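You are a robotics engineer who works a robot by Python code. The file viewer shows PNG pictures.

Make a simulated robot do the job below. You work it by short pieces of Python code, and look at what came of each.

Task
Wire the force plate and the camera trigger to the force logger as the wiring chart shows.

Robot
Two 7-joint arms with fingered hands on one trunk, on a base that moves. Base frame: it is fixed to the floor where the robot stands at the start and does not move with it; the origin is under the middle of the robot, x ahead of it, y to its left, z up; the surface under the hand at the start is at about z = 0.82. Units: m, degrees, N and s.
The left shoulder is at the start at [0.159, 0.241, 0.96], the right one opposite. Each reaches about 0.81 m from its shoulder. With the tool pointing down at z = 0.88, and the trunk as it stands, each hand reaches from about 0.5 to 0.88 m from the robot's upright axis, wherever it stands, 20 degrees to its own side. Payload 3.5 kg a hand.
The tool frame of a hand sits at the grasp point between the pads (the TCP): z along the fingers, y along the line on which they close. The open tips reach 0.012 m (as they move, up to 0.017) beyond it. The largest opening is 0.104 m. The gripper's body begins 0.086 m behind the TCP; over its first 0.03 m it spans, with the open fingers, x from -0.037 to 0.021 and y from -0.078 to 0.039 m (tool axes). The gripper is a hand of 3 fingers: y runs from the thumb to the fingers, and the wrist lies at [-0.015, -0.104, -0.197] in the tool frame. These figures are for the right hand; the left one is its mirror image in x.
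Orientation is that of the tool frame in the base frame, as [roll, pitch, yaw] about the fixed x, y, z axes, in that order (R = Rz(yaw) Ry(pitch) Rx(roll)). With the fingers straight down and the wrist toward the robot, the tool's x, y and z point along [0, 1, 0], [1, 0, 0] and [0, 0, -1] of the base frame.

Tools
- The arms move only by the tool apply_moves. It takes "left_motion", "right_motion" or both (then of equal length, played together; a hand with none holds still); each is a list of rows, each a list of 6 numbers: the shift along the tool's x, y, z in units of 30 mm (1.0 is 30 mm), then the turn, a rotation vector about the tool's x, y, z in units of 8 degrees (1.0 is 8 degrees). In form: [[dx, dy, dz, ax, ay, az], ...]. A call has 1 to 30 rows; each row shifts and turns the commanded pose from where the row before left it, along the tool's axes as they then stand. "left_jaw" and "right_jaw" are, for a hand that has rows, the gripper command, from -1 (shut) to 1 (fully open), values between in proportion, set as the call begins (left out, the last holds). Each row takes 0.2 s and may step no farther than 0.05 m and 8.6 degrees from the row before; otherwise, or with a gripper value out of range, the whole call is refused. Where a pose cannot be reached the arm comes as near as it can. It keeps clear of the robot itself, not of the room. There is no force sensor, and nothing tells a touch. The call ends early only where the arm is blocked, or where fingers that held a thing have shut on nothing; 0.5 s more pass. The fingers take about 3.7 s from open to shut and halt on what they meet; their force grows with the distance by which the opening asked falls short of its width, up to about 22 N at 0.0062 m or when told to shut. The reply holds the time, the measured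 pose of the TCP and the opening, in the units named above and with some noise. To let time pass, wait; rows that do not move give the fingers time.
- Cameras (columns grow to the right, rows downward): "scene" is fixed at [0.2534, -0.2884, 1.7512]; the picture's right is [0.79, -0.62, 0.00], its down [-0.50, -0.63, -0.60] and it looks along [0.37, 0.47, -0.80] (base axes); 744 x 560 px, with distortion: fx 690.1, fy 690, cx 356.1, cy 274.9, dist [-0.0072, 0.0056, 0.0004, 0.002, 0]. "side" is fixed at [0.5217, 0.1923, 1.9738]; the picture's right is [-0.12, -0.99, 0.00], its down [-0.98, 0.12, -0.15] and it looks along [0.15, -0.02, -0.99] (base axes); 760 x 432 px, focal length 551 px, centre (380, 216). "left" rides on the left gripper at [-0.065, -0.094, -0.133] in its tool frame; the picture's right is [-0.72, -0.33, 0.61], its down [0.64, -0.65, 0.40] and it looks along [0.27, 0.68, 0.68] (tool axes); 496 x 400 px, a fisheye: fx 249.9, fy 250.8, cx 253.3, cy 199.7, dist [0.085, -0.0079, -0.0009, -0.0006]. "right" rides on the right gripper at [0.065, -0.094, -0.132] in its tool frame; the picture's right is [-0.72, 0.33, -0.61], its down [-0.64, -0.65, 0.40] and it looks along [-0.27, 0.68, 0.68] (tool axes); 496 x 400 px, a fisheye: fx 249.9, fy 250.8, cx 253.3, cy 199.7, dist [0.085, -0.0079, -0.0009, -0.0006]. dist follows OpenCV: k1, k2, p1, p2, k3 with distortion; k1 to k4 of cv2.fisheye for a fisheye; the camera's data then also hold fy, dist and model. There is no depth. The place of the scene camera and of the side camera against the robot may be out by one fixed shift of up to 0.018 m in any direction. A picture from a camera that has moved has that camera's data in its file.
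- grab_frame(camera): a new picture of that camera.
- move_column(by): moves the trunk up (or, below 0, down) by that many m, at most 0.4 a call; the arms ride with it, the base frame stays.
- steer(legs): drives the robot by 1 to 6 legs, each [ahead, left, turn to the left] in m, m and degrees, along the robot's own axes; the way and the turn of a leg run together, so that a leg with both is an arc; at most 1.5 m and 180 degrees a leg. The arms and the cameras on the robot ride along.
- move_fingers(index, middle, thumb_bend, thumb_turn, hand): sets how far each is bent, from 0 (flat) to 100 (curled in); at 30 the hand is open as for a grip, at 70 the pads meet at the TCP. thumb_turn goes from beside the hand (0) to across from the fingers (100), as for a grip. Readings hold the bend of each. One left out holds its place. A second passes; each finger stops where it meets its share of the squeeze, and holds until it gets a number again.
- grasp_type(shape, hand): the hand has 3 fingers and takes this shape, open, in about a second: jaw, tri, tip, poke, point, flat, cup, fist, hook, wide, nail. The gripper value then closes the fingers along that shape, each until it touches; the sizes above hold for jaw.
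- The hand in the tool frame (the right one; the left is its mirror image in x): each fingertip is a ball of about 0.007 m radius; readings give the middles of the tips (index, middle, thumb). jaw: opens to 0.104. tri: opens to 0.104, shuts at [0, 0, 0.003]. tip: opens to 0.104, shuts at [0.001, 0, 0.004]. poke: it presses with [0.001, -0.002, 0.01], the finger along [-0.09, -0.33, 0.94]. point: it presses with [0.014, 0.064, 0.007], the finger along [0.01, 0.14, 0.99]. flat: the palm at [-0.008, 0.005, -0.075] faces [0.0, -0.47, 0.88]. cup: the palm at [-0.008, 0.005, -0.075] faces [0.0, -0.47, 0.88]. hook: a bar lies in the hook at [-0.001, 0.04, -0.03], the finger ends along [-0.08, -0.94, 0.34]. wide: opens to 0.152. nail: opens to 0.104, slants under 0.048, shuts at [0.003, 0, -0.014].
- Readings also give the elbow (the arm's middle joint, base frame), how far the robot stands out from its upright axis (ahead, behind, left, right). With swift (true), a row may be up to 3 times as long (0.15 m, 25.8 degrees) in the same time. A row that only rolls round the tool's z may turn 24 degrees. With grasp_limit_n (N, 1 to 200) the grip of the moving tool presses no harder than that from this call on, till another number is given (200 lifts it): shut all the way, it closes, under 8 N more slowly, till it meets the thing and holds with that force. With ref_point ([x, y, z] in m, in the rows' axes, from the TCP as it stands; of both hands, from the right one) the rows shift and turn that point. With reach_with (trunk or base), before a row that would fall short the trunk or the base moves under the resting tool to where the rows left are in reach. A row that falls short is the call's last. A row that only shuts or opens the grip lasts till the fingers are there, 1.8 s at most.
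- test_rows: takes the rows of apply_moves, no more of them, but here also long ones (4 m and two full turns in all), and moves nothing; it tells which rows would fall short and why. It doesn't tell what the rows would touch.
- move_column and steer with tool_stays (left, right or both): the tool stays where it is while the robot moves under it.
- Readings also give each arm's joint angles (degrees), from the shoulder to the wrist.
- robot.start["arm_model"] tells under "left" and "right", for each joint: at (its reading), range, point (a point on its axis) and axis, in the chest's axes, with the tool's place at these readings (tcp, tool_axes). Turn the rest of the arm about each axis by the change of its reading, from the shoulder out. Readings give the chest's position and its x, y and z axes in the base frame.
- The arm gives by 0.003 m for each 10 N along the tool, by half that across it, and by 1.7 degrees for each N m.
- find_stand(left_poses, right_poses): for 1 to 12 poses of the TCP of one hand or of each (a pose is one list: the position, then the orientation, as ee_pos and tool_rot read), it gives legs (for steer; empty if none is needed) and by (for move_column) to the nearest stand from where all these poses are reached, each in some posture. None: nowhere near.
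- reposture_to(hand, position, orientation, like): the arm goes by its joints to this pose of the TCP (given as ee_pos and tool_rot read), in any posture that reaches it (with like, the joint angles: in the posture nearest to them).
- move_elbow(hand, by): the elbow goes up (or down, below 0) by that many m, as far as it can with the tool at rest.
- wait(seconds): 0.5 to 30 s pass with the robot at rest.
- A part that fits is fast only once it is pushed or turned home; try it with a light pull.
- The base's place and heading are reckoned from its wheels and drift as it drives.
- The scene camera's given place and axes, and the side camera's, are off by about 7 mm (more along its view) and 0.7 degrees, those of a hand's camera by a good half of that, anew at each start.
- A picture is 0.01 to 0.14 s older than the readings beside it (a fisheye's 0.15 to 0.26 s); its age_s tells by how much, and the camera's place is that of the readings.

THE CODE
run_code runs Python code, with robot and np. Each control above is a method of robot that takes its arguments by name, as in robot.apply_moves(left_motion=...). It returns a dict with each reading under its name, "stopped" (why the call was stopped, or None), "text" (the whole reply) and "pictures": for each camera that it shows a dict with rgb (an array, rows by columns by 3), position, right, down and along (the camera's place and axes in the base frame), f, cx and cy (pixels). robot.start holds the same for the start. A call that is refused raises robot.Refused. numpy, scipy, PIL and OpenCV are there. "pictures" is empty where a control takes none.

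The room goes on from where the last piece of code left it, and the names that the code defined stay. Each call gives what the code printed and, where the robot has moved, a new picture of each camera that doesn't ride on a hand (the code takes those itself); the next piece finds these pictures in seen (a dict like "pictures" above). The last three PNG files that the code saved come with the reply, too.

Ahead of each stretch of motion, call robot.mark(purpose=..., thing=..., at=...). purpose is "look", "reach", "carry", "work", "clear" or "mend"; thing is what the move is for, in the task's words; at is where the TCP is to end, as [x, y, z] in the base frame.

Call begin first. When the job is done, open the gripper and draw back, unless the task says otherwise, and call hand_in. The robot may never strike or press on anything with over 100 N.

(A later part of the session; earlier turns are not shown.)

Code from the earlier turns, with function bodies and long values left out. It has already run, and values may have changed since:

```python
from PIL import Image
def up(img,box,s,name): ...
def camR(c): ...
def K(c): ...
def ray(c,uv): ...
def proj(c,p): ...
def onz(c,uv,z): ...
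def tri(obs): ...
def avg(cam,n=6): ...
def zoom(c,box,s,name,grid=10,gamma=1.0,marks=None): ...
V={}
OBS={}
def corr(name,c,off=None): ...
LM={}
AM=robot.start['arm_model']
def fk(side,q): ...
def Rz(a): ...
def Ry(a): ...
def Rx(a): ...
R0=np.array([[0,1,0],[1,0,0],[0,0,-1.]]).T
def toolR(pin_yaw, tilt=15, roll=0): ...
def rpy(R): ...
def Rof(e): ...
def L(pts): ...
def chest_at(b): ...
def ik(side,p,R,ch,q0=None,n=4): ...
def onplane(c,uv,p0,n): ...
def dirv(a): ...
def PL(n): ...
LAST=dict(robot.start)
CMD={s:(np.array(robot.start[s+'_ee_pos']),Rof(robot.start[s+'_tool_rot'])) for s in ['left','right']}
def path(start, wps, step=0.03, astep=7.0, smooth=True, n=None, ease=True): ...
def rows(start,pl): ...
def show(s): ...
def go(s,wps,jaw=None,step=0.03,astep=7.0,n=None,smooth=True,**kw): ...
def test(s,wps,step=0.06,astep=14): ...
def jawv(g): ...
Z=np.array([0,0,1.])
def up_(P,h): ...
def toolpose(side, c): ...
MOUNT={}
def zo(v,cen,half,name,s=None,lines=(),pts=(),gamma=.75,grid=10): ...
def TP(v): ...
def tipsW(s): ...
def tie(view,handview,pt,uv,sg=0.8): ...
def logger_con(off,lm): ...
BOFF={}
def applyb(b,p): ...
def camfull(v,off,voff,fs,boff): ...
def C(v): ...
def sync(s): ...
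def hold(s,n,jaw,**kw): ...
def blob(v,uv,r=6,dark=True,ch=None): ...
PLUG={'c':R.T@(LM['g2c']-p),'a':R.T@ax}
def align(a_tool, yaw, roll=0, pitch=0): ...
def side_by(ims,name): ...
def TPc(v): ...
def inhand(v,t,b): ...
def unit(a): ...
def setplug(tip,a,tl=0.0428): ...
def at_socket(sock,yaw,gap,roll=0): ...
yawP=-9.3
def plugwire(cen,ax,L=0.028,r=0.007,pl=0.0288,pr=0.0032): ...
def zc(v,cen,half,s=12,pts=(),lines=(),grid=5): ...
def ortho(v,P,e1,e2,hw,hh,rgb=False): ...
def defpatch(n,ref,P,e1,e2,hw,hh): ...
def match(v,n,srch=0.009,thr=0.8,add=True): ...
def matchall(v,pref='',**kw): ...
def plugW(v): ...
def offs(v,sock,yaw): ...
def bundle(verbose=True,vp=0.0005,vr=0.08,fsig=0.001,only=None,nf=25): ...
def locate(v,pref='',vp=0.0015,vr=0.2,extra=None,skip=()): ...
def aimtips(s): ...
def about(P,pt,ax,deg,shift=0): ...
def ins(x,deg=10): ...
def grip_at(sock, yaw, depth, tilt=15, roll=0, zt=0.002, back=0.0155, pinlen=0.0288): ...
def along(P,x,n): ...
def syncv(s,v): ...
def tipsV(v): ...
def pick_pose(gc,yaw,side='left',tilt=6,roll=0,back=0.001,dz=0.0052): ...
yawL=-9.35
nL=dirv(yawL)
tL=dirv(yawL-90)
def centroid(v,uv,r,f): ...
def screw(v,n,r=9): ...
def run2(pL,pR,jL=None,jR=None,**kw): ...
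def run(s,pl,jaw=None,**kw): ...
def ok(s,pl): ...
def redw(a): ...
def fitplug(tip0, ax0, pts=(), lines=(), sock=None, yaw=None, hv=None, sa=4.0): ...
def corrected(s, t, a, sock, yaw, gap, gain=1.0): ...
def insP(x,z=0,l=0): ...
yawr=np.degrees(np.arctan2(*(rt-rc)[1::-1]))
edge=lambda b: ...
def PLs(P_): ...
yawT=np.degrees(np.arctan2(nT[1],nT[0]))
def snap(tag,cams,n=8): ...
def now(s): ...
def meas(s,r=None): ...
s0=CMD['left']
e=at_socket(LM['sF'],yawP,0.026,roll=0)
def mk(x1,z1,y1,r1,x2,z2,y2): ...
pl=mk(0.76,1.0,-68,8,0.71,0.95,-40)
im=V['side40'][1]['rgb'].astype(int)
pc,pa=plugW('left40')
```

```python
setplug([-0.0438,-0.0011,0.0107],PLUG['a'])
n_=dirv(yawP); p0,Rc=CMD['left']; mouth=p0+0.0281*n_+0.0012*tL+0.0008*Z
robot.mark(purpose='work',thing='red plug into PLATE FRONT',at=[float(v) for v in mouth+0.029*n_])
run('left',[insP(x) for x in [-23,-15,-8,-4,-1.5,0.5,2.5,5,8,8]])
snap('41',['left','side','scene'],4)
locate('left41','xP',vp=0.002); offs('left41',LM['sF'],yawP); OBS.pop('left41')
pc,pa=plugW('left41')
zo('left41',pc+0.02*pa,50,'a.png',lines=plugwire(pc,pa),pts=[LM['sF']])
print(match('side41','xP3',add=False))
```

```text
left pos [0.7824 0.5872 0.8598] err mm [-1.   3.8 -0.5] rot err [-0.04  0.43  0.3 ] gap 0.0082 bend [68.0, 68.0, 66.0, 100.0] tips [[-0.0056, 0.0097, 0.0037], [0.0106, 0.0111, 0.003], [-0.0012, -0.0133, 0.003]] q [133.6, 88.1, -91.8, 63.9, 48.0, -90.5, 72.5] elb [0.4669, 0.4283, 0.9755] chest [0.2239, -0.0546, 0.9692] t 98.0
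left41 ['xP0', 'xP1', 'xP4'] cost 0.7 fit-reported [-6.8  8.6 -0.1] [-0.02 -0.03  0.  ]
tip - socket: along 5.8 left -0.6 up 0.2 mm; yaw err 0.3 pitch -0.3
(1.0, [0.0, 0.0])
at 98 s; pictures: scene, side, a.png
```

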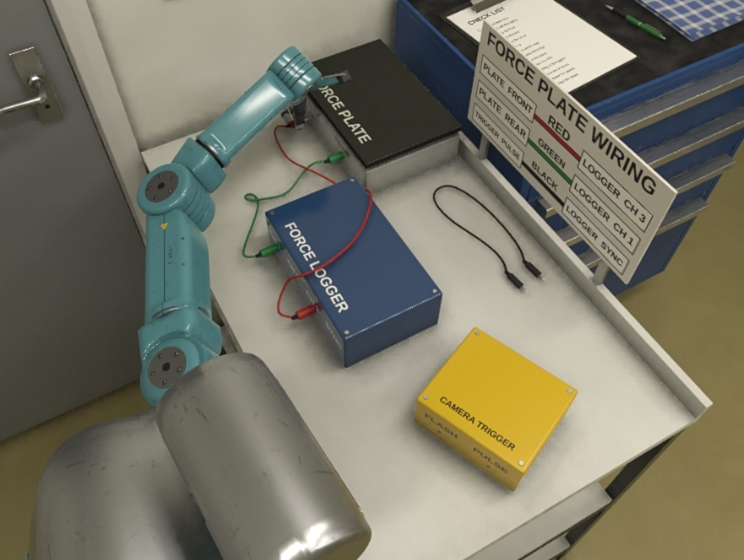

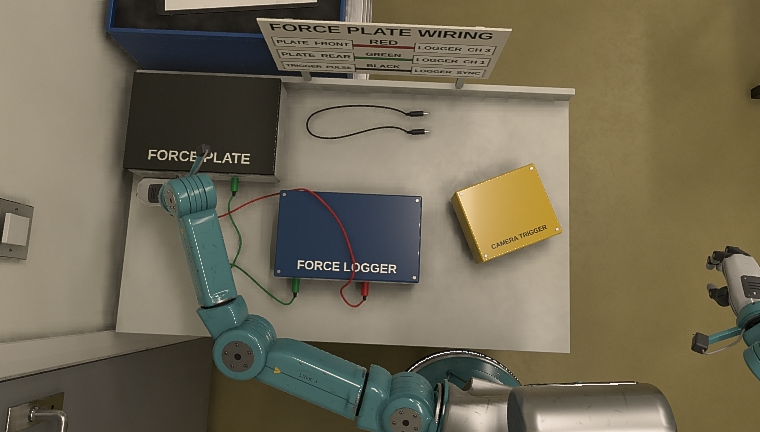

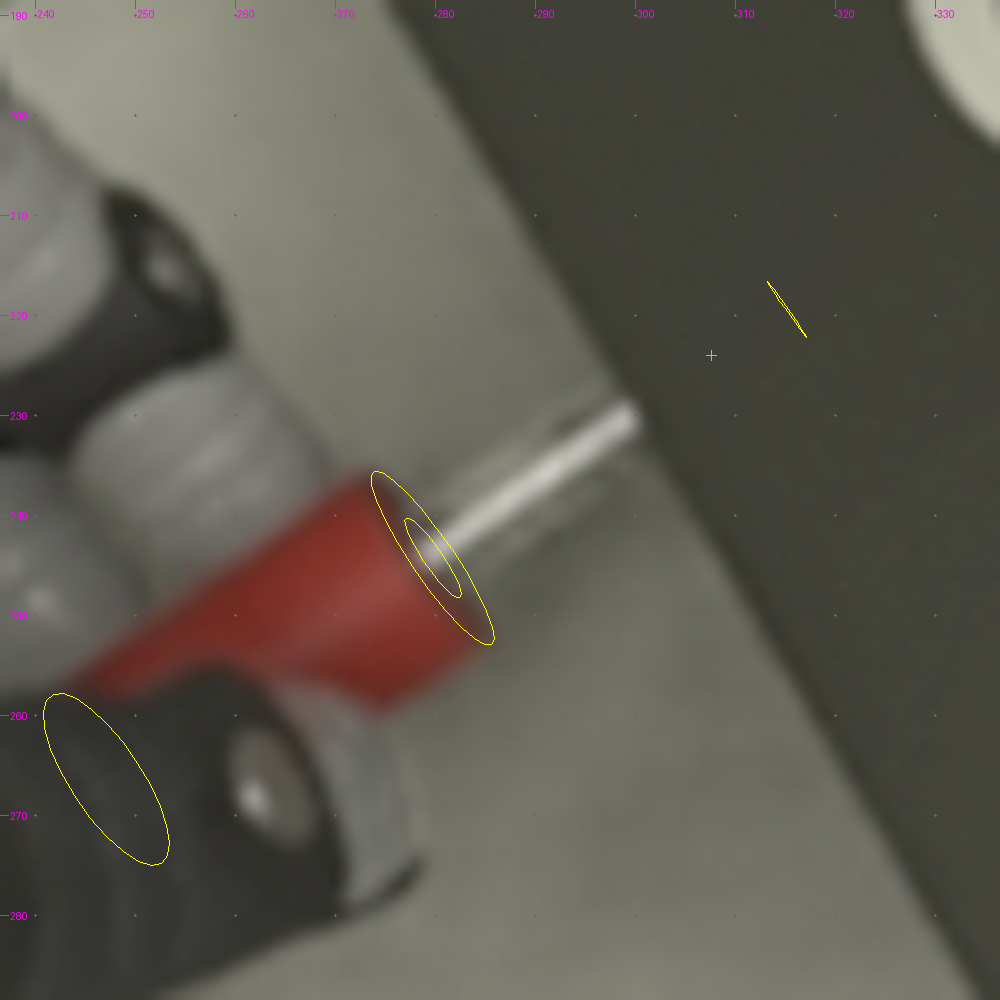

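```python
run('left',[insP(x,z) for x,z in [(12,-.2),(16,-.4),(20,-.8),(23,-1.3),(26,-1.6),(29,-1.6),(32,-1.6),(35,-1.6),(35,-1.6)]])
snap('42',['left','side','scene'],4)
locate('left42','xP',vp=0.002); offs('left42',LM['sF'],yawP); OBS.pop('left42')
home=plugwire(LM['sF']-0.014*n_,n_)[:2]
side_by([zc('left42',LM['sF']-0.02*n_,36,7,lines=home,pts=[LM['sF']])]+[zc(v,LM['sF']-0.02*n_,18,12,lines=home,pts=[LM['sF']]) for v in ['side42','scene42']],'b.png')
print(match('side42','xP3',add=False))
```

```text
left pos [0.8047 0.5836 0.856 ] err mm [-5.4  4.5 -2.7] rot err [0.19 0.59 0.53] gap 0.0089 bend [68.0, 68.0, 65.0, 100.0] tips [[-0.0056, 0.0097, 0.0037], [0.0106, 0.0111, 0.003], [0.0014, -0.013, 0.0032]] q [131.5, 82.5, -91.9, 55.6, 48.9, -87.7, 71.8] elb [0.4938, 0.4147, 0.9829] chest [0.2224, -0.0551, 0.9691] t 100.1
left42 ['xP0', 'xP1', 'xP4'] cost 1.1 fit-reported [-7.   9.3  0.3] [-0.01 -0.03  0.02]
tip - socket: along 28.6 left 1.2 up -1.4 mm; yaw err 0.6 pitch -0.5
(1.0, [0.0, 0.0])
at 100 s; pictures: scene, side, b.png
```

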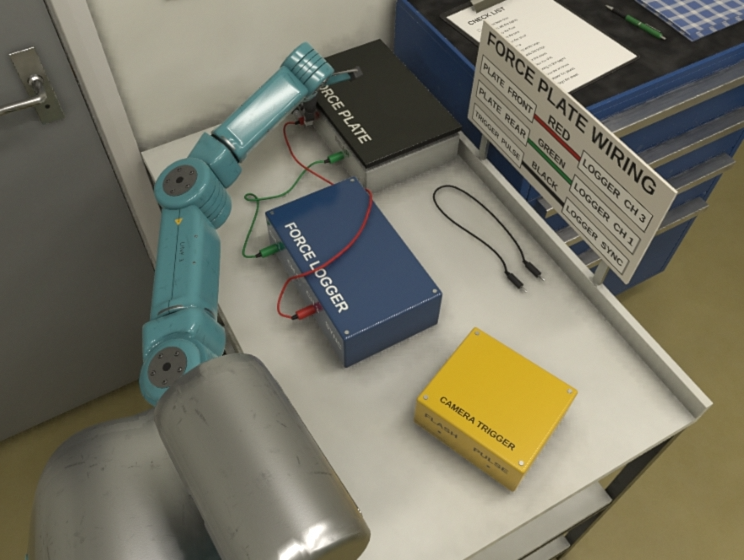

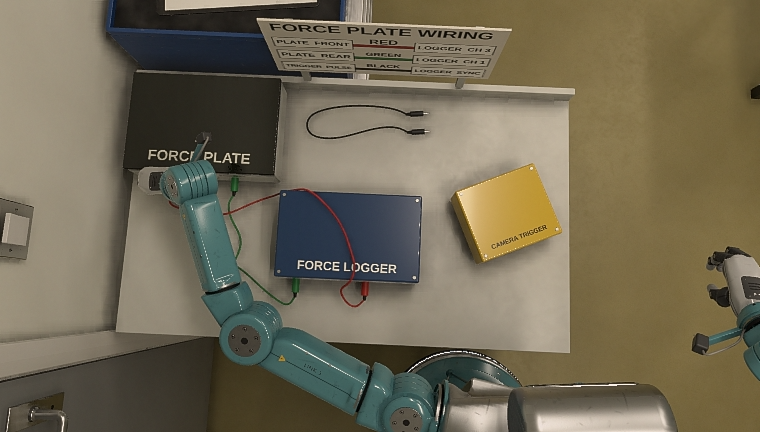

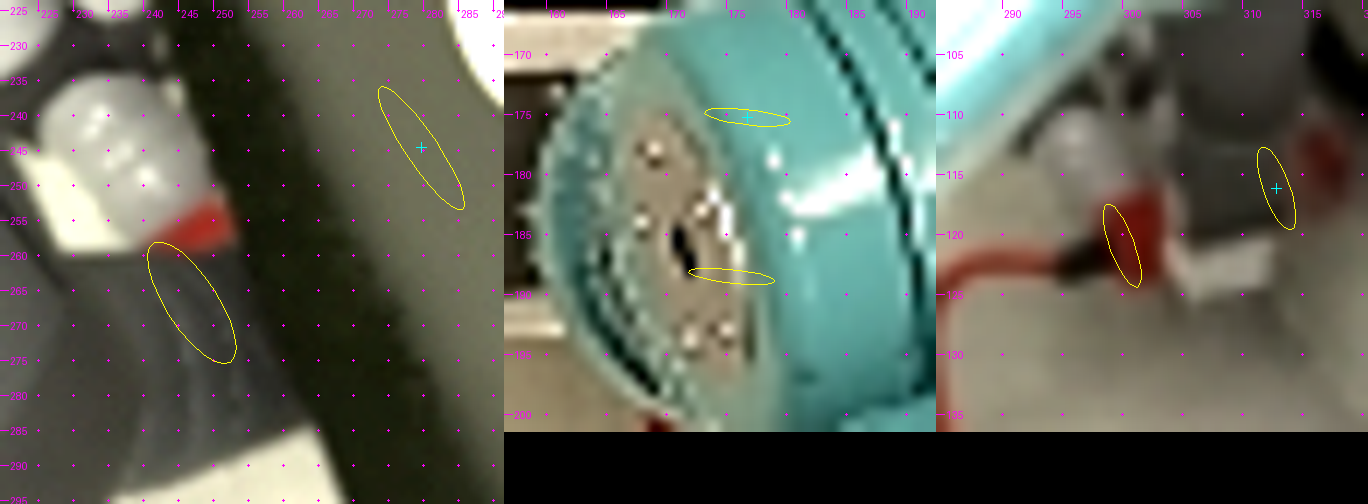

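```python
run('left',[insP(x,-1.3) for x in [37,38.5,39.3,39.3]])
snap('43',['scene'],4)
robot.mark(purpose='work',thing='light pull on red plug in PLATE FRONT',at=[float(v) for v in insP(28,0)[0]])
run('left',[insP(x,z) for x,z in [(35,-1),(32,-.5),(30,-.3),(28.5,-.3),(28.5,-.3)]])
snap('44',['left','side','scene'],6)
side_by([zc(v,LM['sF']-0.02*n_,16,14,lines=home,pts=[LM['sF']]) for v in ['scene42','scene43','scene44']],'b.png')
side_by([zc('side44',(417,122),20,16),zc('scene44',(525,276),26,12)],'c.png')
zo('left36',(315,210),32,'a.png',grid=5)
```

```text
left pos [0.8066 0.5832 0.8577] err mm [-7.7  4.8 -1.3] rot err [0.2  0.69 0.63] gap 0.0084 bend [68.0, 68.0, 65.0, 100.0] tips [[-0.0056, 0.0097, 0.0037], [0.0106, 0.0111, 0.003], [0.0014, -0.013, 0.0032]] q [131.2, 81.7, -91.9, 54.4, 49.0, -87.4, 71.6] elb [0.4948, 0.4123, 0.9842] chest [0.2219, -0.0551, 0.9692] t 101.0
left pos [0.8039 0.5825 0.8574] err mm [ 0.3  2.4 -2.6] rot err [0.11 0.1  0.03] gap 0.0083 bend [68.0, 68.0, 66.0, 100.0] tips [[-0.0056, 0.0097, 0.0037], [0.0106, 0.0111, 0.003], [-0.0009, -0.013, 0.0031]] q [131.5, 83.5, -91.3, 57.4, 48.7, -87.9, 72.0] elb [0.4881, 0.4196, 0.9812] chest [0.2236, -0.0547, 0.9702] t 102.1
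at 102 s; pictures: scene, side, b.png, c.png, a.png
```

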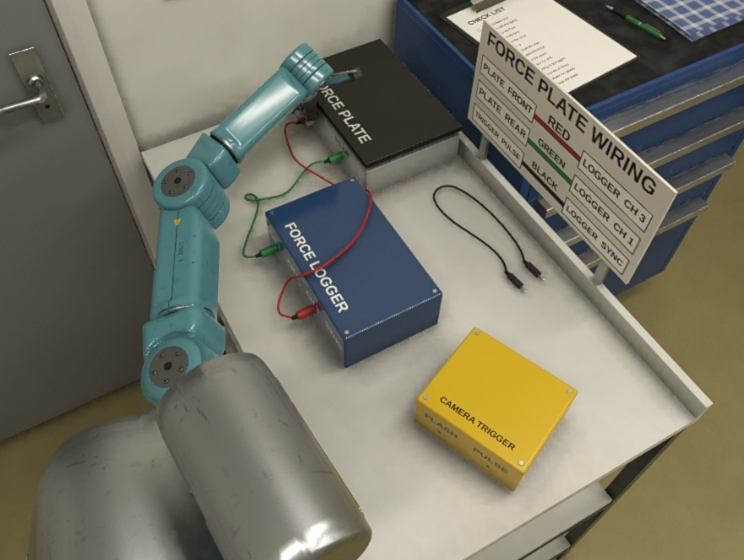

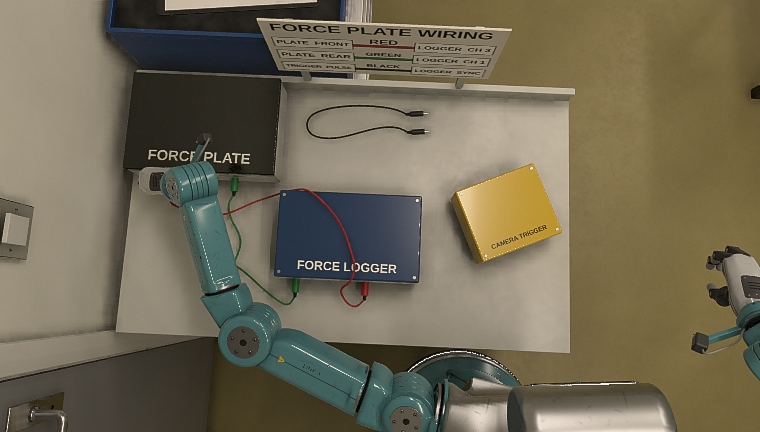

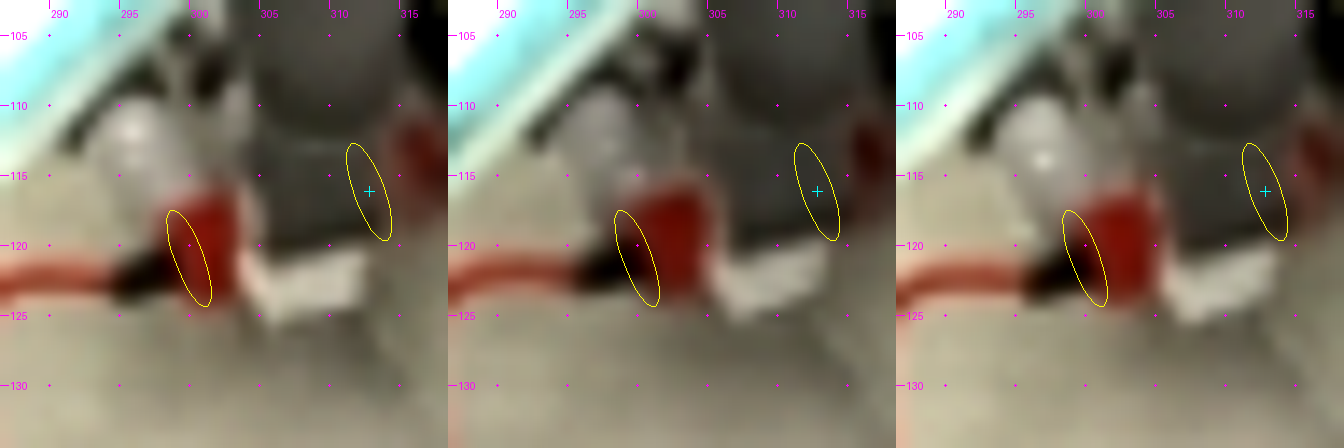

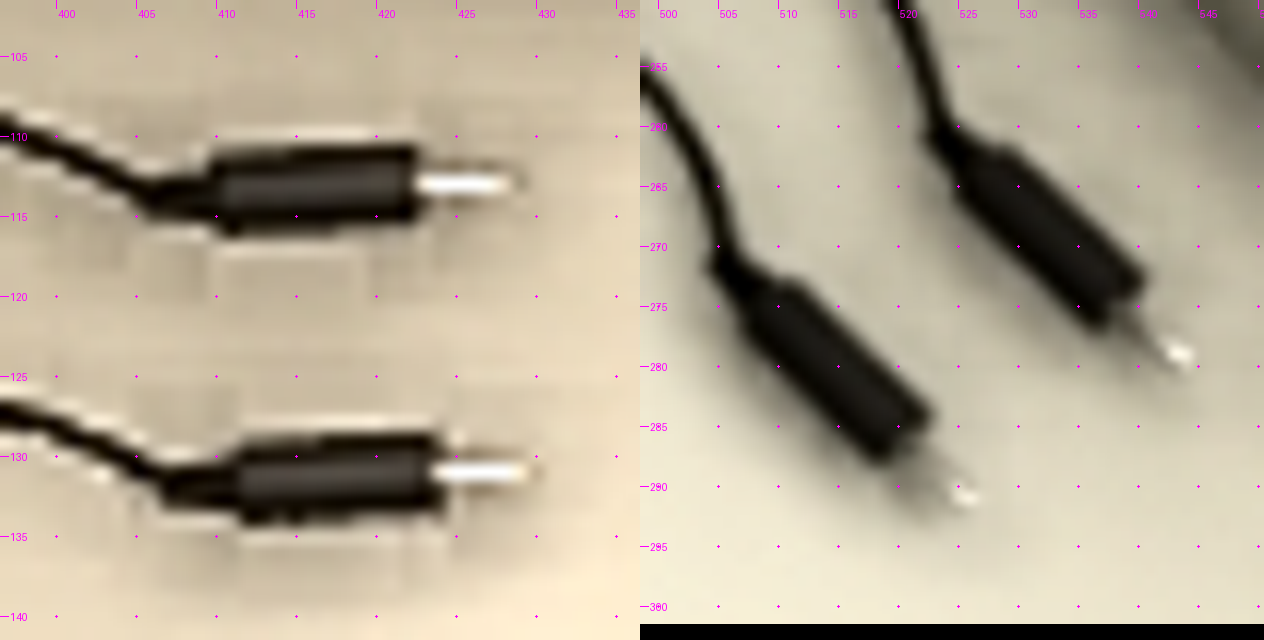

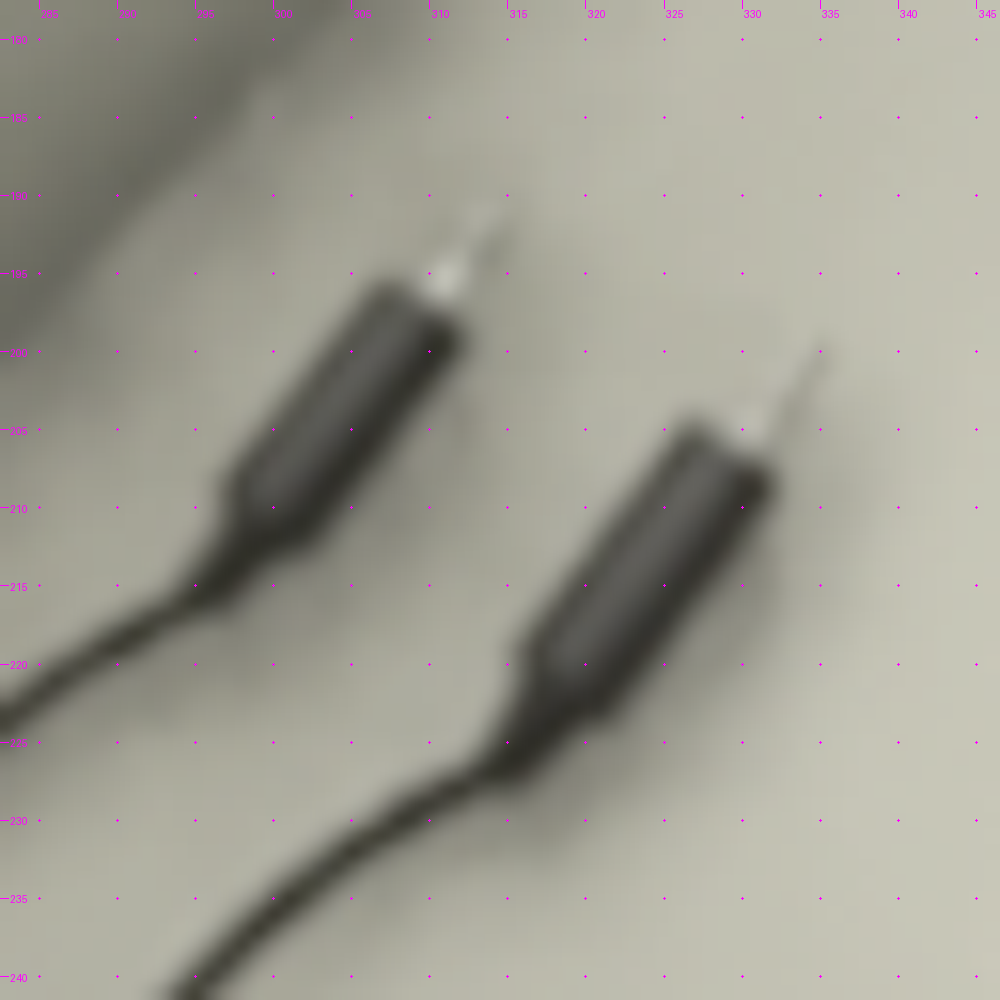

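```python
b2=np.array([0.861,0.069,0.826]); b1e=np.array([0.83,0.02,0.826])
print(np.array(AM['right']['range']).tolist())
for st in [(0.10,0.0,0),(0.10,0.05,0),(0.10,0.09,0),(0.10,0.09,10),(0.10,0.03,10),(0.10,0.12,-10),(0.11,0.16,0),(0.08,0.09,5),(0.11,0.16,-10)]:
    ch=chest_at(st); print(st); q=None
    for nm,P in [('b2',pick_pose(b2,-94,tilt=12,roll=-2)),('b1',pick_pose(np.array([.902,.067,.826]),-94,tilt=12,roll=-2)),('Pup',up_(grip_at(LM['sP'],yawT,-0.015,12,-2,pinlen=0.014),0.09)),('Ppre',grip_at(LM['sP'],yawT,-0.015,12,-2,pinlen=0.014)),('Pin',grip_at(LM['sP'],yawT,0.026,12,-2,pinlen=0.014)),('Spre',grip_at(LM['sS'],yawL,-0.015,12,-2,pinlen=0.014))]:
        e,q,el=ik('right',P[0],P[1],ch,q0=q,n=2); print('   ',nm,e,q,el)
print([k for k in LAST])
```

```text
[[-66.0, 170.0], [-23.0, 147.0], [-147.0, 147.0], [2.0, 144.0], [-164.0, 164.0], [-115.0, 115.0], [-172.0, 172.0]]
(0.1, 0.0, 0)
    b2 24.7 [121 -23 -90  22  61 -75  47] [ 0.52 -0.1   0.99]
    b1 46.2 [119 -23 -90  17  60 -68  44] [ 0.52 -0.1   0.99]
    Pup 0.0 [119  53 -58 120 122 -83 -32] [ 0.46 -0.47  1.  ]
    Ppre 0.0 [107  59 -62 129 112 -74 -36] [ 0.44 -0.49  0.95]
    Pin 0.0 [108  53 -65 120 110 -75 -40] [ 0.46 -0.47  0.95]
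    Spre 0.0 [137  -2 -89 111  82 -59  37] [ 0.53 -0.2   1.08]
(0.1, 0.05, 0)
    b2 5.2 [121 -23 -90  14  63 -76  40] [ 0.52 -0.05  1.  ]
    b1 28.6 [120 -22 -89  11  62 -69  37] [ 0.53 -0.05  0.99]
    Pup 0.0 [117  62 -56 119 126 -87 -40] [ 0.42 -0.45  0.99]
    Ppre 0.0 [103  68 -58 128 117 -77 -46] [ 0.4  -0.46  0.95]
    Pin 0.0 [106  62 -62 119 115 -78 -48] [ 0.43 -0.44  0.95]
    Spre 0.0 [135   8 -87 121  81 -61  37] [ 0.54 -0.2   1.07]
(0.1, 0.09, 0)
    b2 0.0 [119 -10 -84  34  56 -82  45] [ 0.55 -0.07  0.99]
    b1 16.5 [119 -19 -85  11  59 -70  34] [ 0.53 -0.03  0.99]
    Pup 0.0 [117  68 -56 117 129 -90 -47] [ 0.39 -0.42  0.98]
    Ppre 0.0 [100  74 -55 126 121 -79 -54] [ 0.36 -0.44  0.95]
    Pin 0.0 [104  67 -61 117 118 -80 -55] [ 0.4  -0.42  0.95]
    Spre 0.0 [133  15 -86 128  81 -63  36] [ 0.54 -0.2   1.06]
(0.1, 0.09, 10)
    b2 0.0 [120  15 -88  64  58 -89  57] [ 0.6  -0.12  1.  ]
    b1 0.0 [118   8 -84  44  55 -83  46] [ 0.6  -0.08  0.99]
    Pup 0.0 [ 94  86 -30 122 134 -94 -48] [ 0.39 -0.41  0.97]
    Ppre 0.0 [ 92  99 -50 131 130 -75 -63] [ 0.34 -0.42  0.99]
    Pin 0.0 [ 78  88 -35 124 124 -79 -60] [ 0.38 -0.41  0.96]
    Spre 0.0 [125  27 -77 138  79 -75  42] [ 0.59 -0.18  1.02]
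(0.1, 0.03, 10)
    b2 0.0 [120   3 -88  49  58 -88  56] [ 0.59 -0.11  1.  ]
    b1 1.5 [120 -13 -86  11  58 -76  37] [ 0.56 -0.03  1.  ]
    Pup 0.0 [114  77 -49 126 130 -88 -37] [ 0.44 -0.45  0.98]
    Ppre 0.0 [ 88  86 -42 136 122 -74 -46] [ 0.4  -0.47  0.96]
    Pin 0.0 [ 93  77 -48 128 117 -78 -46] [ 0.44 -0.45  0.95]
    Spre 0.0 [ 161   13 -109  128   88  -39   49] [ 0.51 -0.18  1.18]
(0.1, 0.12, -10)
    b2 19.3 [121 -23 -90  22  64 -71  39] [ 0.5  -0.05  1.  ]
    b1 43.6 [119 -23 -90  18  63 -64  36] [ 0.5  -0.05  0.99]
    Pup 0.0 [120  54 -62 107 127 -90 -54] [ 0.37 -0.4   1.  ]
    Ppre 0.0 [107  59 -64 115 120 -81 -59] [ 0.35 -0.42  0.95]
    Pin 0.0 [109  52 -67 106 118 -82 -61] [ 0.38 -0.4   0.96]
    Spre 0.0 [124   8 -79 121  81 -67  24] [ 0.5  -0.21  1.02]
(0.11, 0.16, 0)
    b2 0.0 [120   8 -88  58  60 -84  51] [ 0.57 -0.09  1.  ]
    b1 0.0 [118  -3 -82  33  56 -78  37] [ 0.57 -0.04  0.99]
    Pup 0.0 [116  78 -55 112 133 -97 -58] [ 0.35 -0.37  0.98]
    Ppre 0.0 [ 90  86 -47 121 127 -84 -68] [ 0.32 -0.38  0.96]
    Pin 0.0 [101  77 -58 114 124 -85 -67] [ 0.36 -0.37  0.96]
    Spre 0.0 [122  28 -74 139  82 -73  31] [ 0.54 -0.2   1.01]
(0.08, 0.09, 5)
    b2 0.0 [119  -1 -84  40  56 -83  46] [ 0.55 -0.08  0.99]
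    b1 12.2 [119 -13 -85  11  59 -71  32] [ 0.54 -0.02  0.99]
    Pup 0.0 [115  74 -54 116 130 -92 -49] [ 0.39 -0.41  0.98]
    Ppre 0.0 [ 94  82 -49 125 123 -80 -57] [ 0.35 -0.42  0.96]
    Pin 0.0 [100  74 -56 117 119 -82 -58] [ 0.39 -0.41  0.95]
    Spre 0.0 [124  22 -79 130  79 -72  33] [ 0.55 -0.2   1.02]
(0.11, 0.16, -10)
    b2 1.2 [121 -23 -90  16  67 -73  32] [ 0.51 -0.01  1.  ]
    b1 26.5 [120 -23 -90  13  66 -65  30] [ 0.51 -0.01  0.99]
    Pup 0.0 [120  60 -63 106 130 -93 -59] [ 0.35 -0.38  0.99]
    Ppre 0.0 [106  65 -63 114 123 -84 -65] [ 0.33 -0.39  0.96]
    Pin 0.0 [109  58 -67 106 121 -85 -66] [ 0.36 -0.38  0.96]
    Spre 0.0 [125  16 -79 129  83 -66  24] [ 0.5  -0.21  1.02]
['stopped', 'text', 'clock', 'left_ee_pos', 'left_tool_rot', 'left_finger_gap', 'left_shape', 'left_bend', 'left_fingertips', 'left_joint angles', 'left_elbow', 'right_ee_pos', 'right_tool_rot', 'right_finger_gap', 'right_shape', 'right_bend', 'right_fingertips', 'right_joint angles', 'right_elbow', 'trunk travel left (down, up)', 'robot x, y, heading', 'stands out', 'chest position', 'chest axes', 'pictures', 'arm_model', "left joints allow a turn about the tool's z of", 'left hand out of reach, approached as far as the arm can', "right joints allow a turn about the tool's z of"]
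at 102 s; pictures: none, as the robot has not moved
```

```python
stC=(0.10,0.09,6.0); st1=np.array(LAST['robot x, y, heading']); print(st1,LAST['left_joint angles'],LAST['left_elbow'],LAST['stands out'])
def camfrom(side,P):
    Rm,tm=MOUNT[side]; c=dict(C([v for v in V if v.startswith(side)][-1])); Rc_=P[1]@Rm
    c.update(position=P[0]+P[1]@tm,right=Rc_[:,0],down=Rc_[:,1],along=Rc_[:,2]); return c
for yaw in (-50,-65,-80):
  for rx in (0,15):
    for ry in (0,-15):
      R=Rz(yaw)@R0@Rx(-rx)@Ry(ry); P=(np.array([0.60,0.31,0.975]),R); c=camfrom('left',P)
      print(yaw,rx,ry,'z',np.round(R[:,2],2),'cam',np.round(c['position'],3),'S',np.round(proj(c,LM['sS'])),'P',np.round(proj(c,LM['sP'])),'tcp',np.round(proj(c,P[0])),ik('left',P[0],R,chest_at(stC),q0=LAST['left_joint angles'],n=2))
snap('45',['scene','side','left'],4)
side_by([Image.fromarray(V['scene45'][1]['rgb']),Image.fromarray(V['left45'][1]['rgb'])],'a.png'); Image.fromarray(V['side45'][1]['rgb']).resize((1520,864),Image.BICUBIC).save('b.png')
```

```text
[ 9.62e-02 -4.70e-03 -2.07e+01] [131.5, 83.5, -91.3, 57.4, 48.7, -87.9, 72.0] [0.4881, 0.4196, 0.9812] [0.553, 0.24, 0.845, 0.528]
-50 0 0 z [ 0.  0. -1.] cam [0.49  0.34  1.108] S [383. 143.] P [347.  31.] tcp [259. 249.] (np.float64(0.0), array([114,  47, -47, 110, 101, -94,  11]), array([0.43, 0.57, 0.98]))
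-50 0 -15 z [-0.2  -0.17 -0.97] cam [0.518 0.364 1.12 ] S [368. 176.] P [346.  71.] tcp [259. 249.] (np.float64(0.0), array([109,  45, -42, 101, 108, -96,  12]), array([0.44, 0.57, 0.96]))
-50 15 0 z [ 0.17 -0.2  -0.97] cam [0.47  0.364 1.079] S [406. 168.] P [376.  68.] tcp [259. 249.] (np.float64(0.0), array([ 98,  52, -31, 119,  97, -85,  10]), array([0.41, 0.59, 0.93]))
-50 15 -15 z [-0.04 -0.36 -0.93] cam [0.496 0.39  1.091] S [385. 202.] P [365. 110.] tcp [259. 249.] (np.float64(0.0), array([ 94,  48, -27, 109, 106, -87,   8]), array([0.42, 0.58, 0.91]))
-65 0 0 z [ 0.  0. -1.] cam [0.502 0.367 1.108] S [350. 143.] P [296.  55.] tcp [259. 249.] (np.float64(0.0), array([114,  46, -48, 104, 108, -94,  -6]), array([0.44, 0.57, 0.98]))
-65 0 -15 z [-0.23 -0.11 -0.97] cam [0.535 0.383 1.12 ] S [337. 172.] P [294.  82.] tcp [259. 249.] (np.float64(0.0), array([117,  45, -56,  93, 120, -94,  -7]), array([0.44, 0.57, 0.99]))
-65 15 0 z [ 0.11 -0.23 -0.97] cam [0.488 0.396 1.079] S [373. 170.] P [328.  94.] tcp [259. 249.] (np.float64(0.0), array([ 97,  48, -29, 110, 106, -88,  -7]), array([0.42, 0.58, 0.92]))
-65 15 -15 z [-0.13 -0.34 -0.93] cam [0.52  0.414 1.091] S [354. 200.] P [316. 125.] tcp [259. 249.] (np.float64(0.0), array([101,  48, -38,  99, 119, -88, -10]), array([0.42, 0.58, 0.94]))
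-80 0 0 z [ 0.  0. -1.] cam [0.52  0.391 1.108] S [319. 151.] P [252.  85.] tcp [259. 249.] (np.float64(0.0), array([ -4, 141,  40,  97, -15,  65, 121]), array([0.34, 0.53, 1.17]))
-80 0 -15 z [-0.25 -0.04 -0.97] cam [0.556 0.397 1.12 ] S [306. 174.] P [246. 101.] tcp [259. 249.] (np.float64(0.0), array([-17, 142,  51,  85, -15,  79, 129]), array([0.39, 0.53, 1.14]))
-80 15 0 z [ 0.04 -0.25 -0.97] cam [0.514 0.422 1.079] S [343. 179.] P [287. 123.] tcp [259. 249.] (np.float64(0.0), array([  1, 138,  28, 101,   3,  59, 103]), array([0.32, 0.55, 1.16]))
-80 15 -15 z [-0.21 -0.29 -0.93] cam [0.55  0.431 1.091] S [324. 204.] P [271. 144.] tcp [259. 249.] (np.float64(0.0), array([-11, 140,  35,  88,   5,  74, 110]), array([0.37, 0.54, 1.15]))
at 102 s; pictures: a.png, b.png
```

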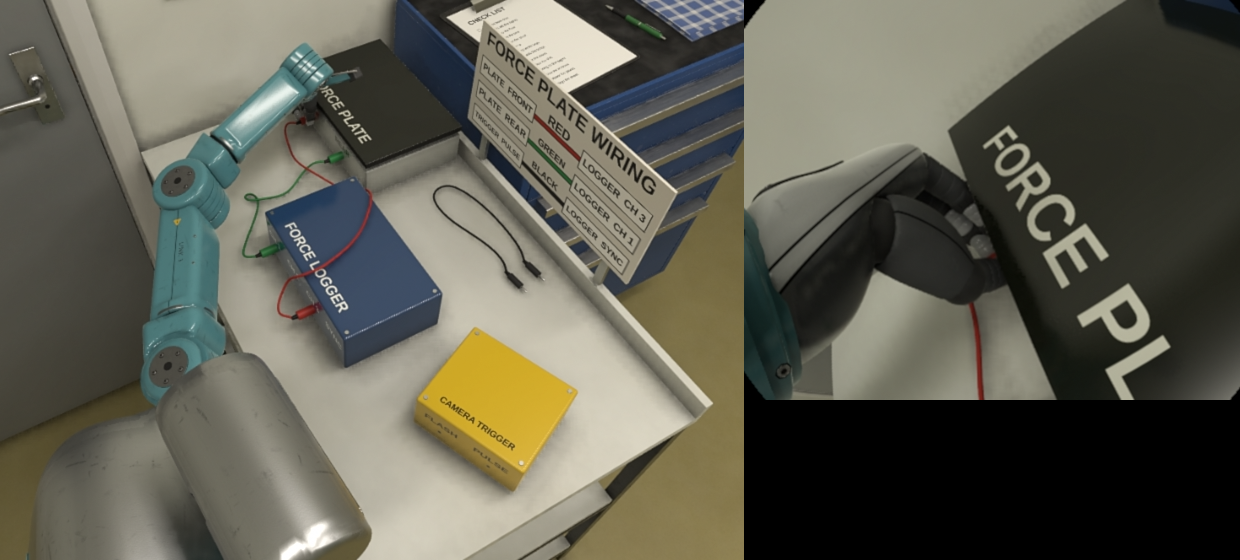

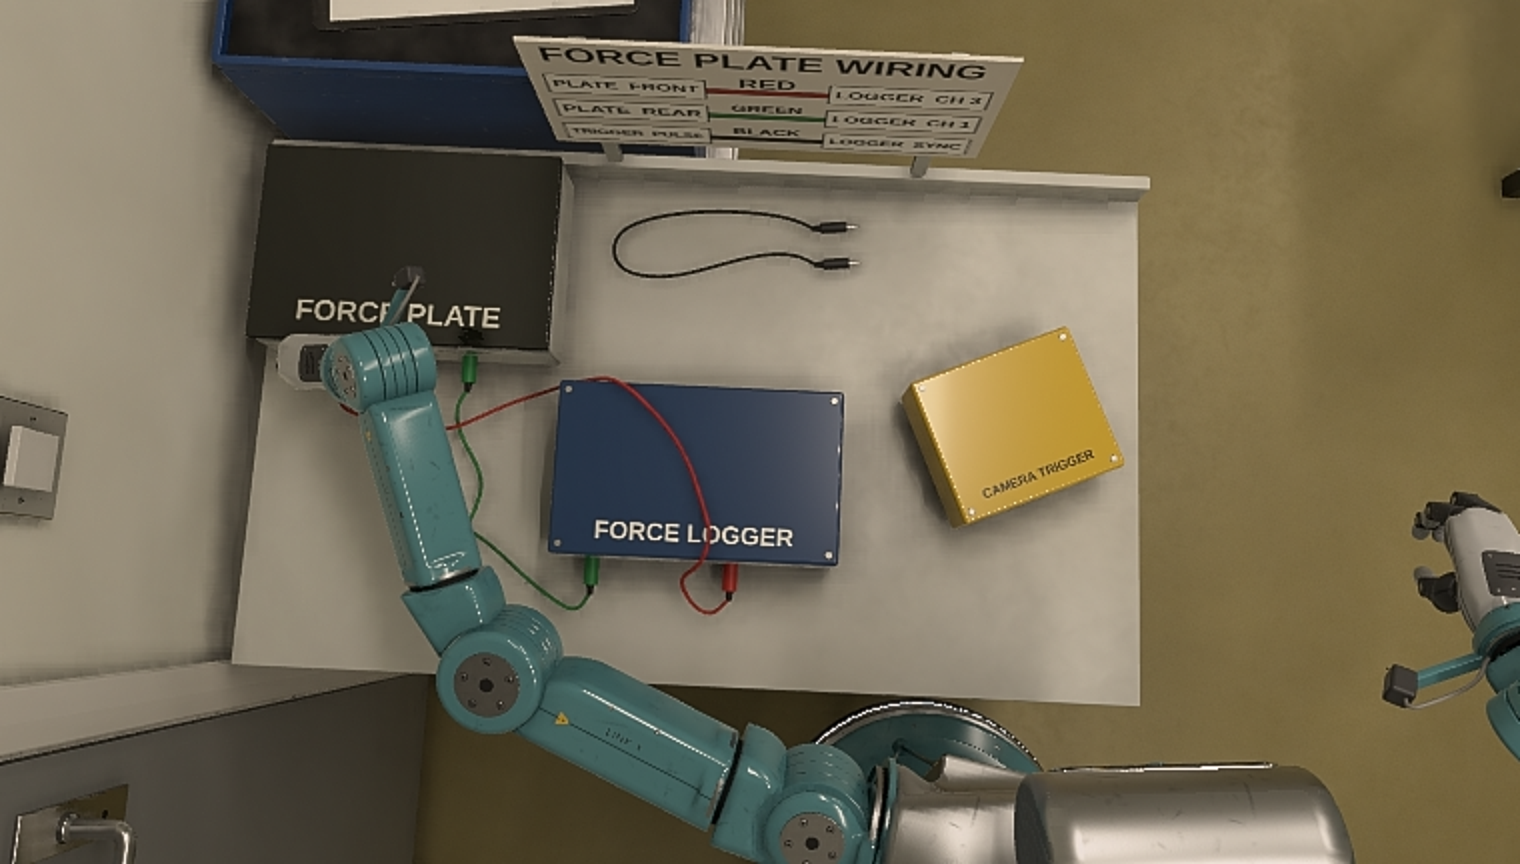

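```python
parkL=(np.array([0.595,0.30,0.98]),Rz(-58)@R0@Rx(-10)@Ry(-15))
P0=insP(30,-.3)
w1=(P0[0]-0.012*n_+0.05*Z,P0[1]); w2=(np.array([0.77,0.555,0.98]),Rz(-12)@P0[1])
pl=[P0,P0]+path(P0,[w1,w2,parkL],step=0.03,astep=7.6)
print(len(pl))
if len(pl)<=30 and ok('left',pl):
    robot.mark(purpose='clear',thing='red plug in the plate FRONT socket',at=[float(x) for x in parkL[0]])
    r=run('left',pl,jawv(0.024)); print(r['text'])
```

```text
24
left 24 every row is in reach
left pos [0.5953 0.3016 0.9788] err mm [ 0.3  1.6 -1.2] rot err [-0.12  0.1  -0.01] gap 0.0233 bend [61.0, 61.0, 61.0, 100.0] tips [[-0.0059, 0.0185, 0.004], [0.0107, 0.0191, 0.0042], [0.0001, -0.0203, 0.0037]] q [144.1, 104.7, -74.2, 98.4, 131.4, -103.5, -18.7] elb [0.3885, 0.46, 0.9428] chest [0.2233, -0.0548, 0.9702] t 107.4
clock: 107.4
left_ee_pos: [0.597, 0.295, 0.9791]
left_tool_rot: [169.6, 14.9, 28.7]
left_finger_gap: 0.0233
left_shape: jaw
left_bend: [61.0, 61.0, 61.0, 100.0]
left_fingertips: [[-0.0059, 0.0185, 0.004], [0.0107, 0.0191, 0.0042], [0.0001, -0.0203, 0.0037]]
left_joint angles: [144.1, 104.7, -74.2, 98.4, 131.4, -103.5, -18.7]
left_elbow: [0.3885, 0.46, 0.9428]
right_ee_pos: [0.4829, -0.3855, 1.0206]
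right_tool_rot: [175.1, 7.9, 73.3]
right_finger_gap: 0.022
right_shape: jaw
right_bend: [62.0, 62.0, 62.0, 100.0]
right_fingertips: [[0.006, 0.0179, 0.0039], [-0.0109, 0.0177, 0.0043], [0.0, -0.0192, 0.0023]]
right_joint angles: [156.4, 53.1, -84.2, 122.3, 93.1, -98.2, 60.9]
right_elbow: [0.2109, -0.5464, 1.1035]
left joints allow a turn about the tool's z of: [40.0, -200.0]
trunk travel left (down, up): [-0.063, 0.691]
robot x, y, heading: [0.0961, -0.0047, -20.7]
stands out: [0.553, 0.24, 0.647, 0.528]
chest position: [0.2233, -0.0548, 0.9702]
chest axes: [[0.8615, -0.3276, -0.3879], [0.3554, 0.9347, 0.0], [0.3625, -0.1379, 0.9217]]
at 107 s; pictures: scene, side
```

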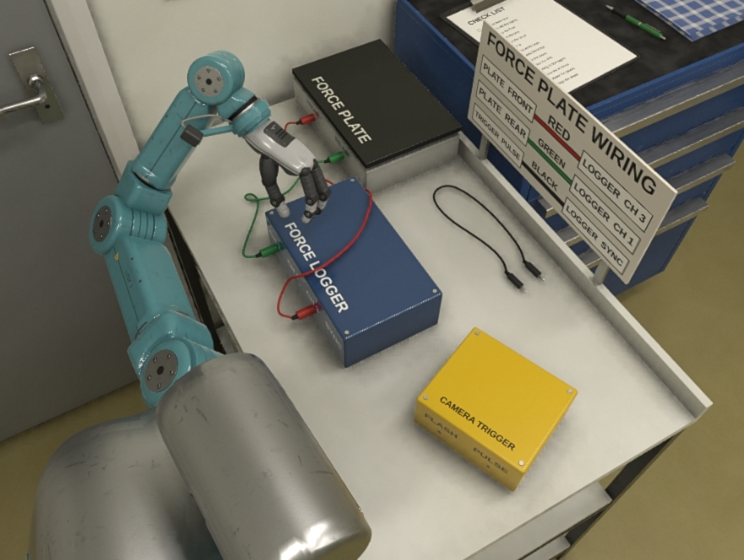

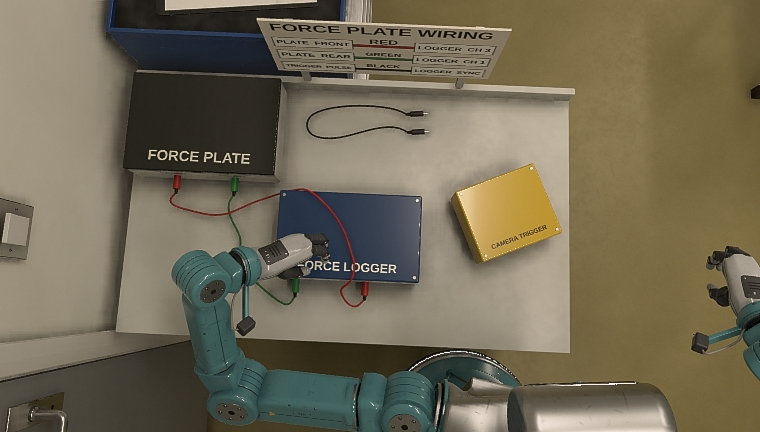

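```python
snap('46',['scene','side','left'],8)
ims=[zc(v,LM[s]-0.014*dirv(yawL),18,s=10,pts=[LM[s],LM[s]-0.028*dirv(yawL)]) for v in('side46','scene46') for s in('sF','sR','s1','s3')]
side_by(ims[:4],'a.png'); side_by(ims[4:],'b.png')
locate('left46','xL,yL,xT,yT,xP')
zoom(C('left46'),[0,0,496,400],2.4,'c.png',grid=50,marks=proj(C('left46'),[LM['sS'],LM['sP']]))
```

```text
left46 ['xP3', 'xL0', 'xL1', 'xL3', 'yL2', 'yL1'] cost 2.2 fit-reported [-2.3  6.7 -0.8] [-0.23 -0.19 -0.13]
at 107 s; pictures: a.png, b.png, c.png
```

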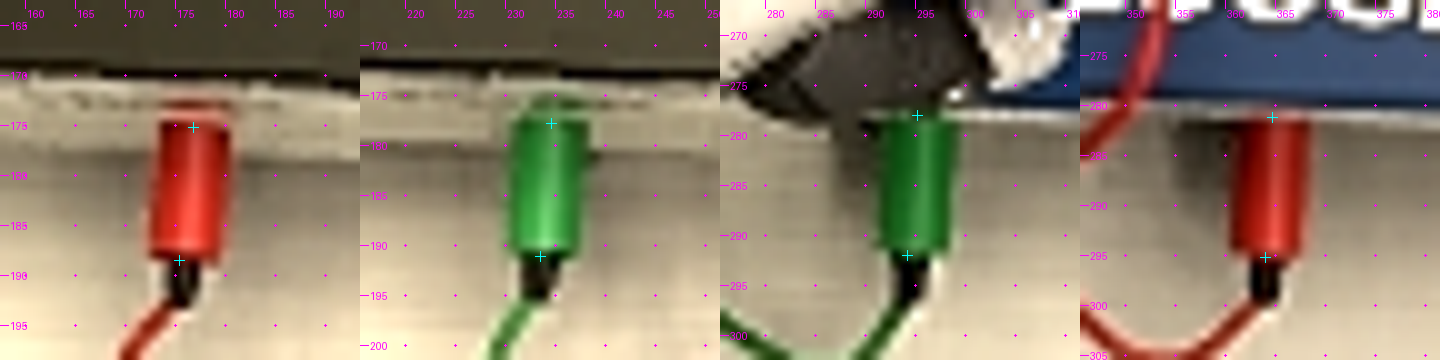

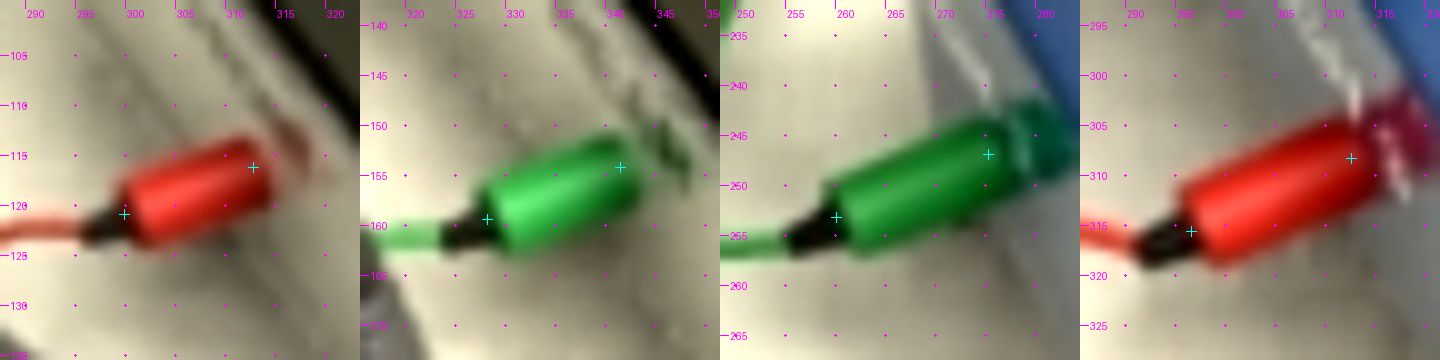

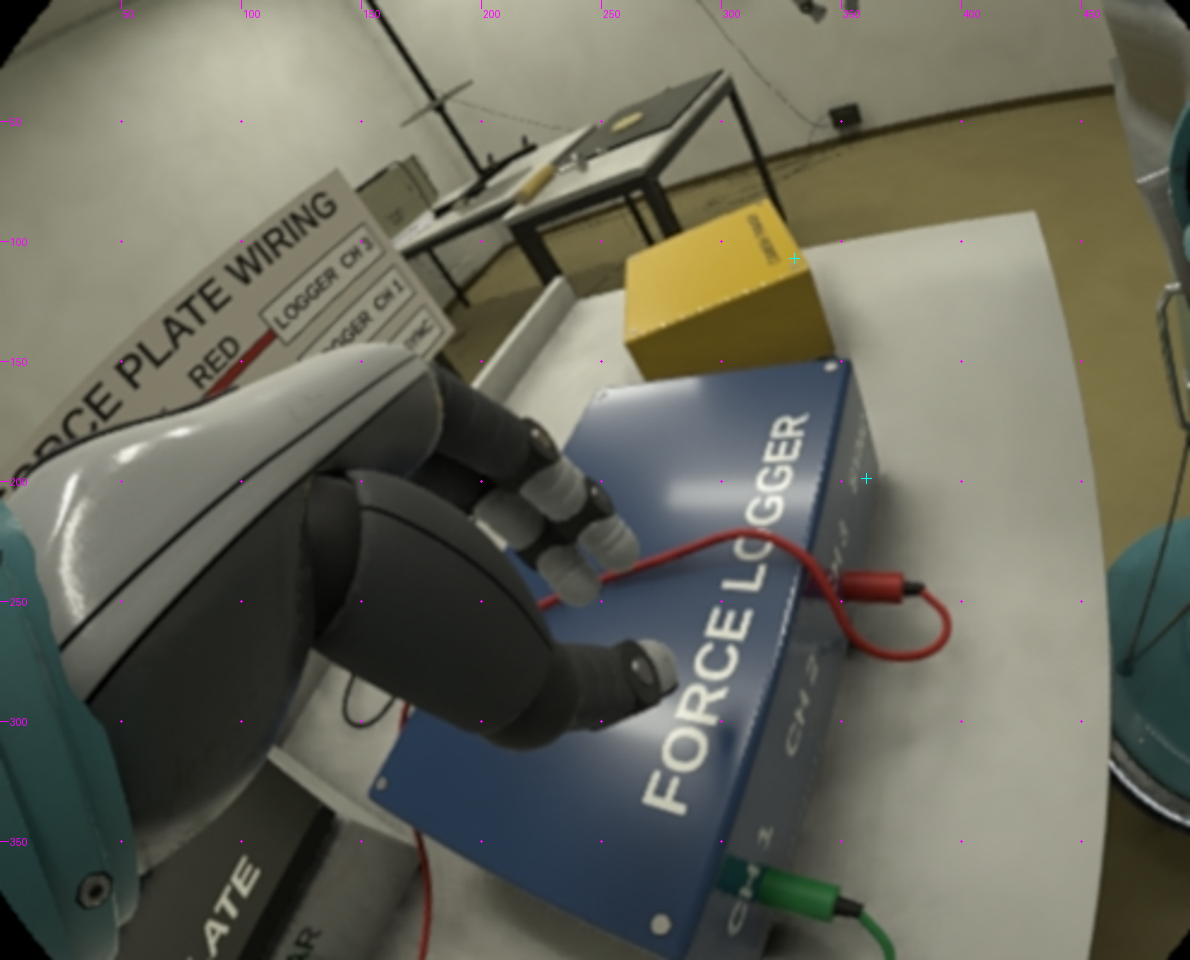

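```python
robot.mark(purpose='reach',thing='black lead plug',at=[0.614,-0.077,1.02])
r=robot.steer(legs=[[-0.0086,0.0935,26.1]],tool_stays='left'); LAST.update(r); print(r['text'])
CUR=2; BOFF[2]=BOFF[1].copy()
snap('47',['scene','side','left','right'],8)
side_by([zoom(C(v),[0,0,496,400],1.6,None,grid=50,marks=proj(C(v),[LM[k] for k in('sS','sP','Lnr','Lfr','Tnl','Tnr','Tfl','Tfr')])) for v in('left47','right47')],'a.png')
```

```text
clock: 111.7
left_ee_pos: [0.5954, 0.2977, 0.9795]
left_tool_rot: [169.7, 14.8, 29.3]
left_finger_gap: 0.0233
left_shape: jaw
left_bend: [61.0, 61.0, 61.0, 100.0]
left_fingertips: [[-0.0059, 0.0185, 0.004], [0.0107, 0.0191, 0.0042], [0.0001, -0.0203, 0.0037]]
left_joint angles: [133.7, 58.7, -82.4, 102.8, 132.2, -69.3, -11.3]
left_elbow: [0.3732, 0.601, 1.0327]
right_ee_pos: [0.6154, -0.0803, 1.0196]
right_tool_rot: [175.1, 7.8, 99.7]
right_finger_gap: 0.022
right_shape: jaw
right_bend: [62.0, 62.0, 62.0, 100.0]
right_fingertips: [[0.006, 0.0179, 0.0039], [-0.0109, 0.0177, 0.0043], [0.0, -0.0192, 0.0023]]
right_joint angles: [156.7, 53.3, -85.1, 122.5, 93.0, -97.6, 61.0]
right_elbow: [0.4461, -0.3465, 1.1053]
trunk travel left (down, up): [-0.065, 0.689]
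robot x, y, heading: [0.099, 0.0907, 5.7]
stands out: [0.573, 0.24, 0.551, 0.528]
chest position: [0.2366, 0.0996, 0.9698]
chest axes: [[0.9184, 0.091, -0.3851], [-0.0985, 0.9951, 0.0002], [0.3833, 0.0377, 0.9229]]
at 112 s; pictures: scene, side, a.png
```

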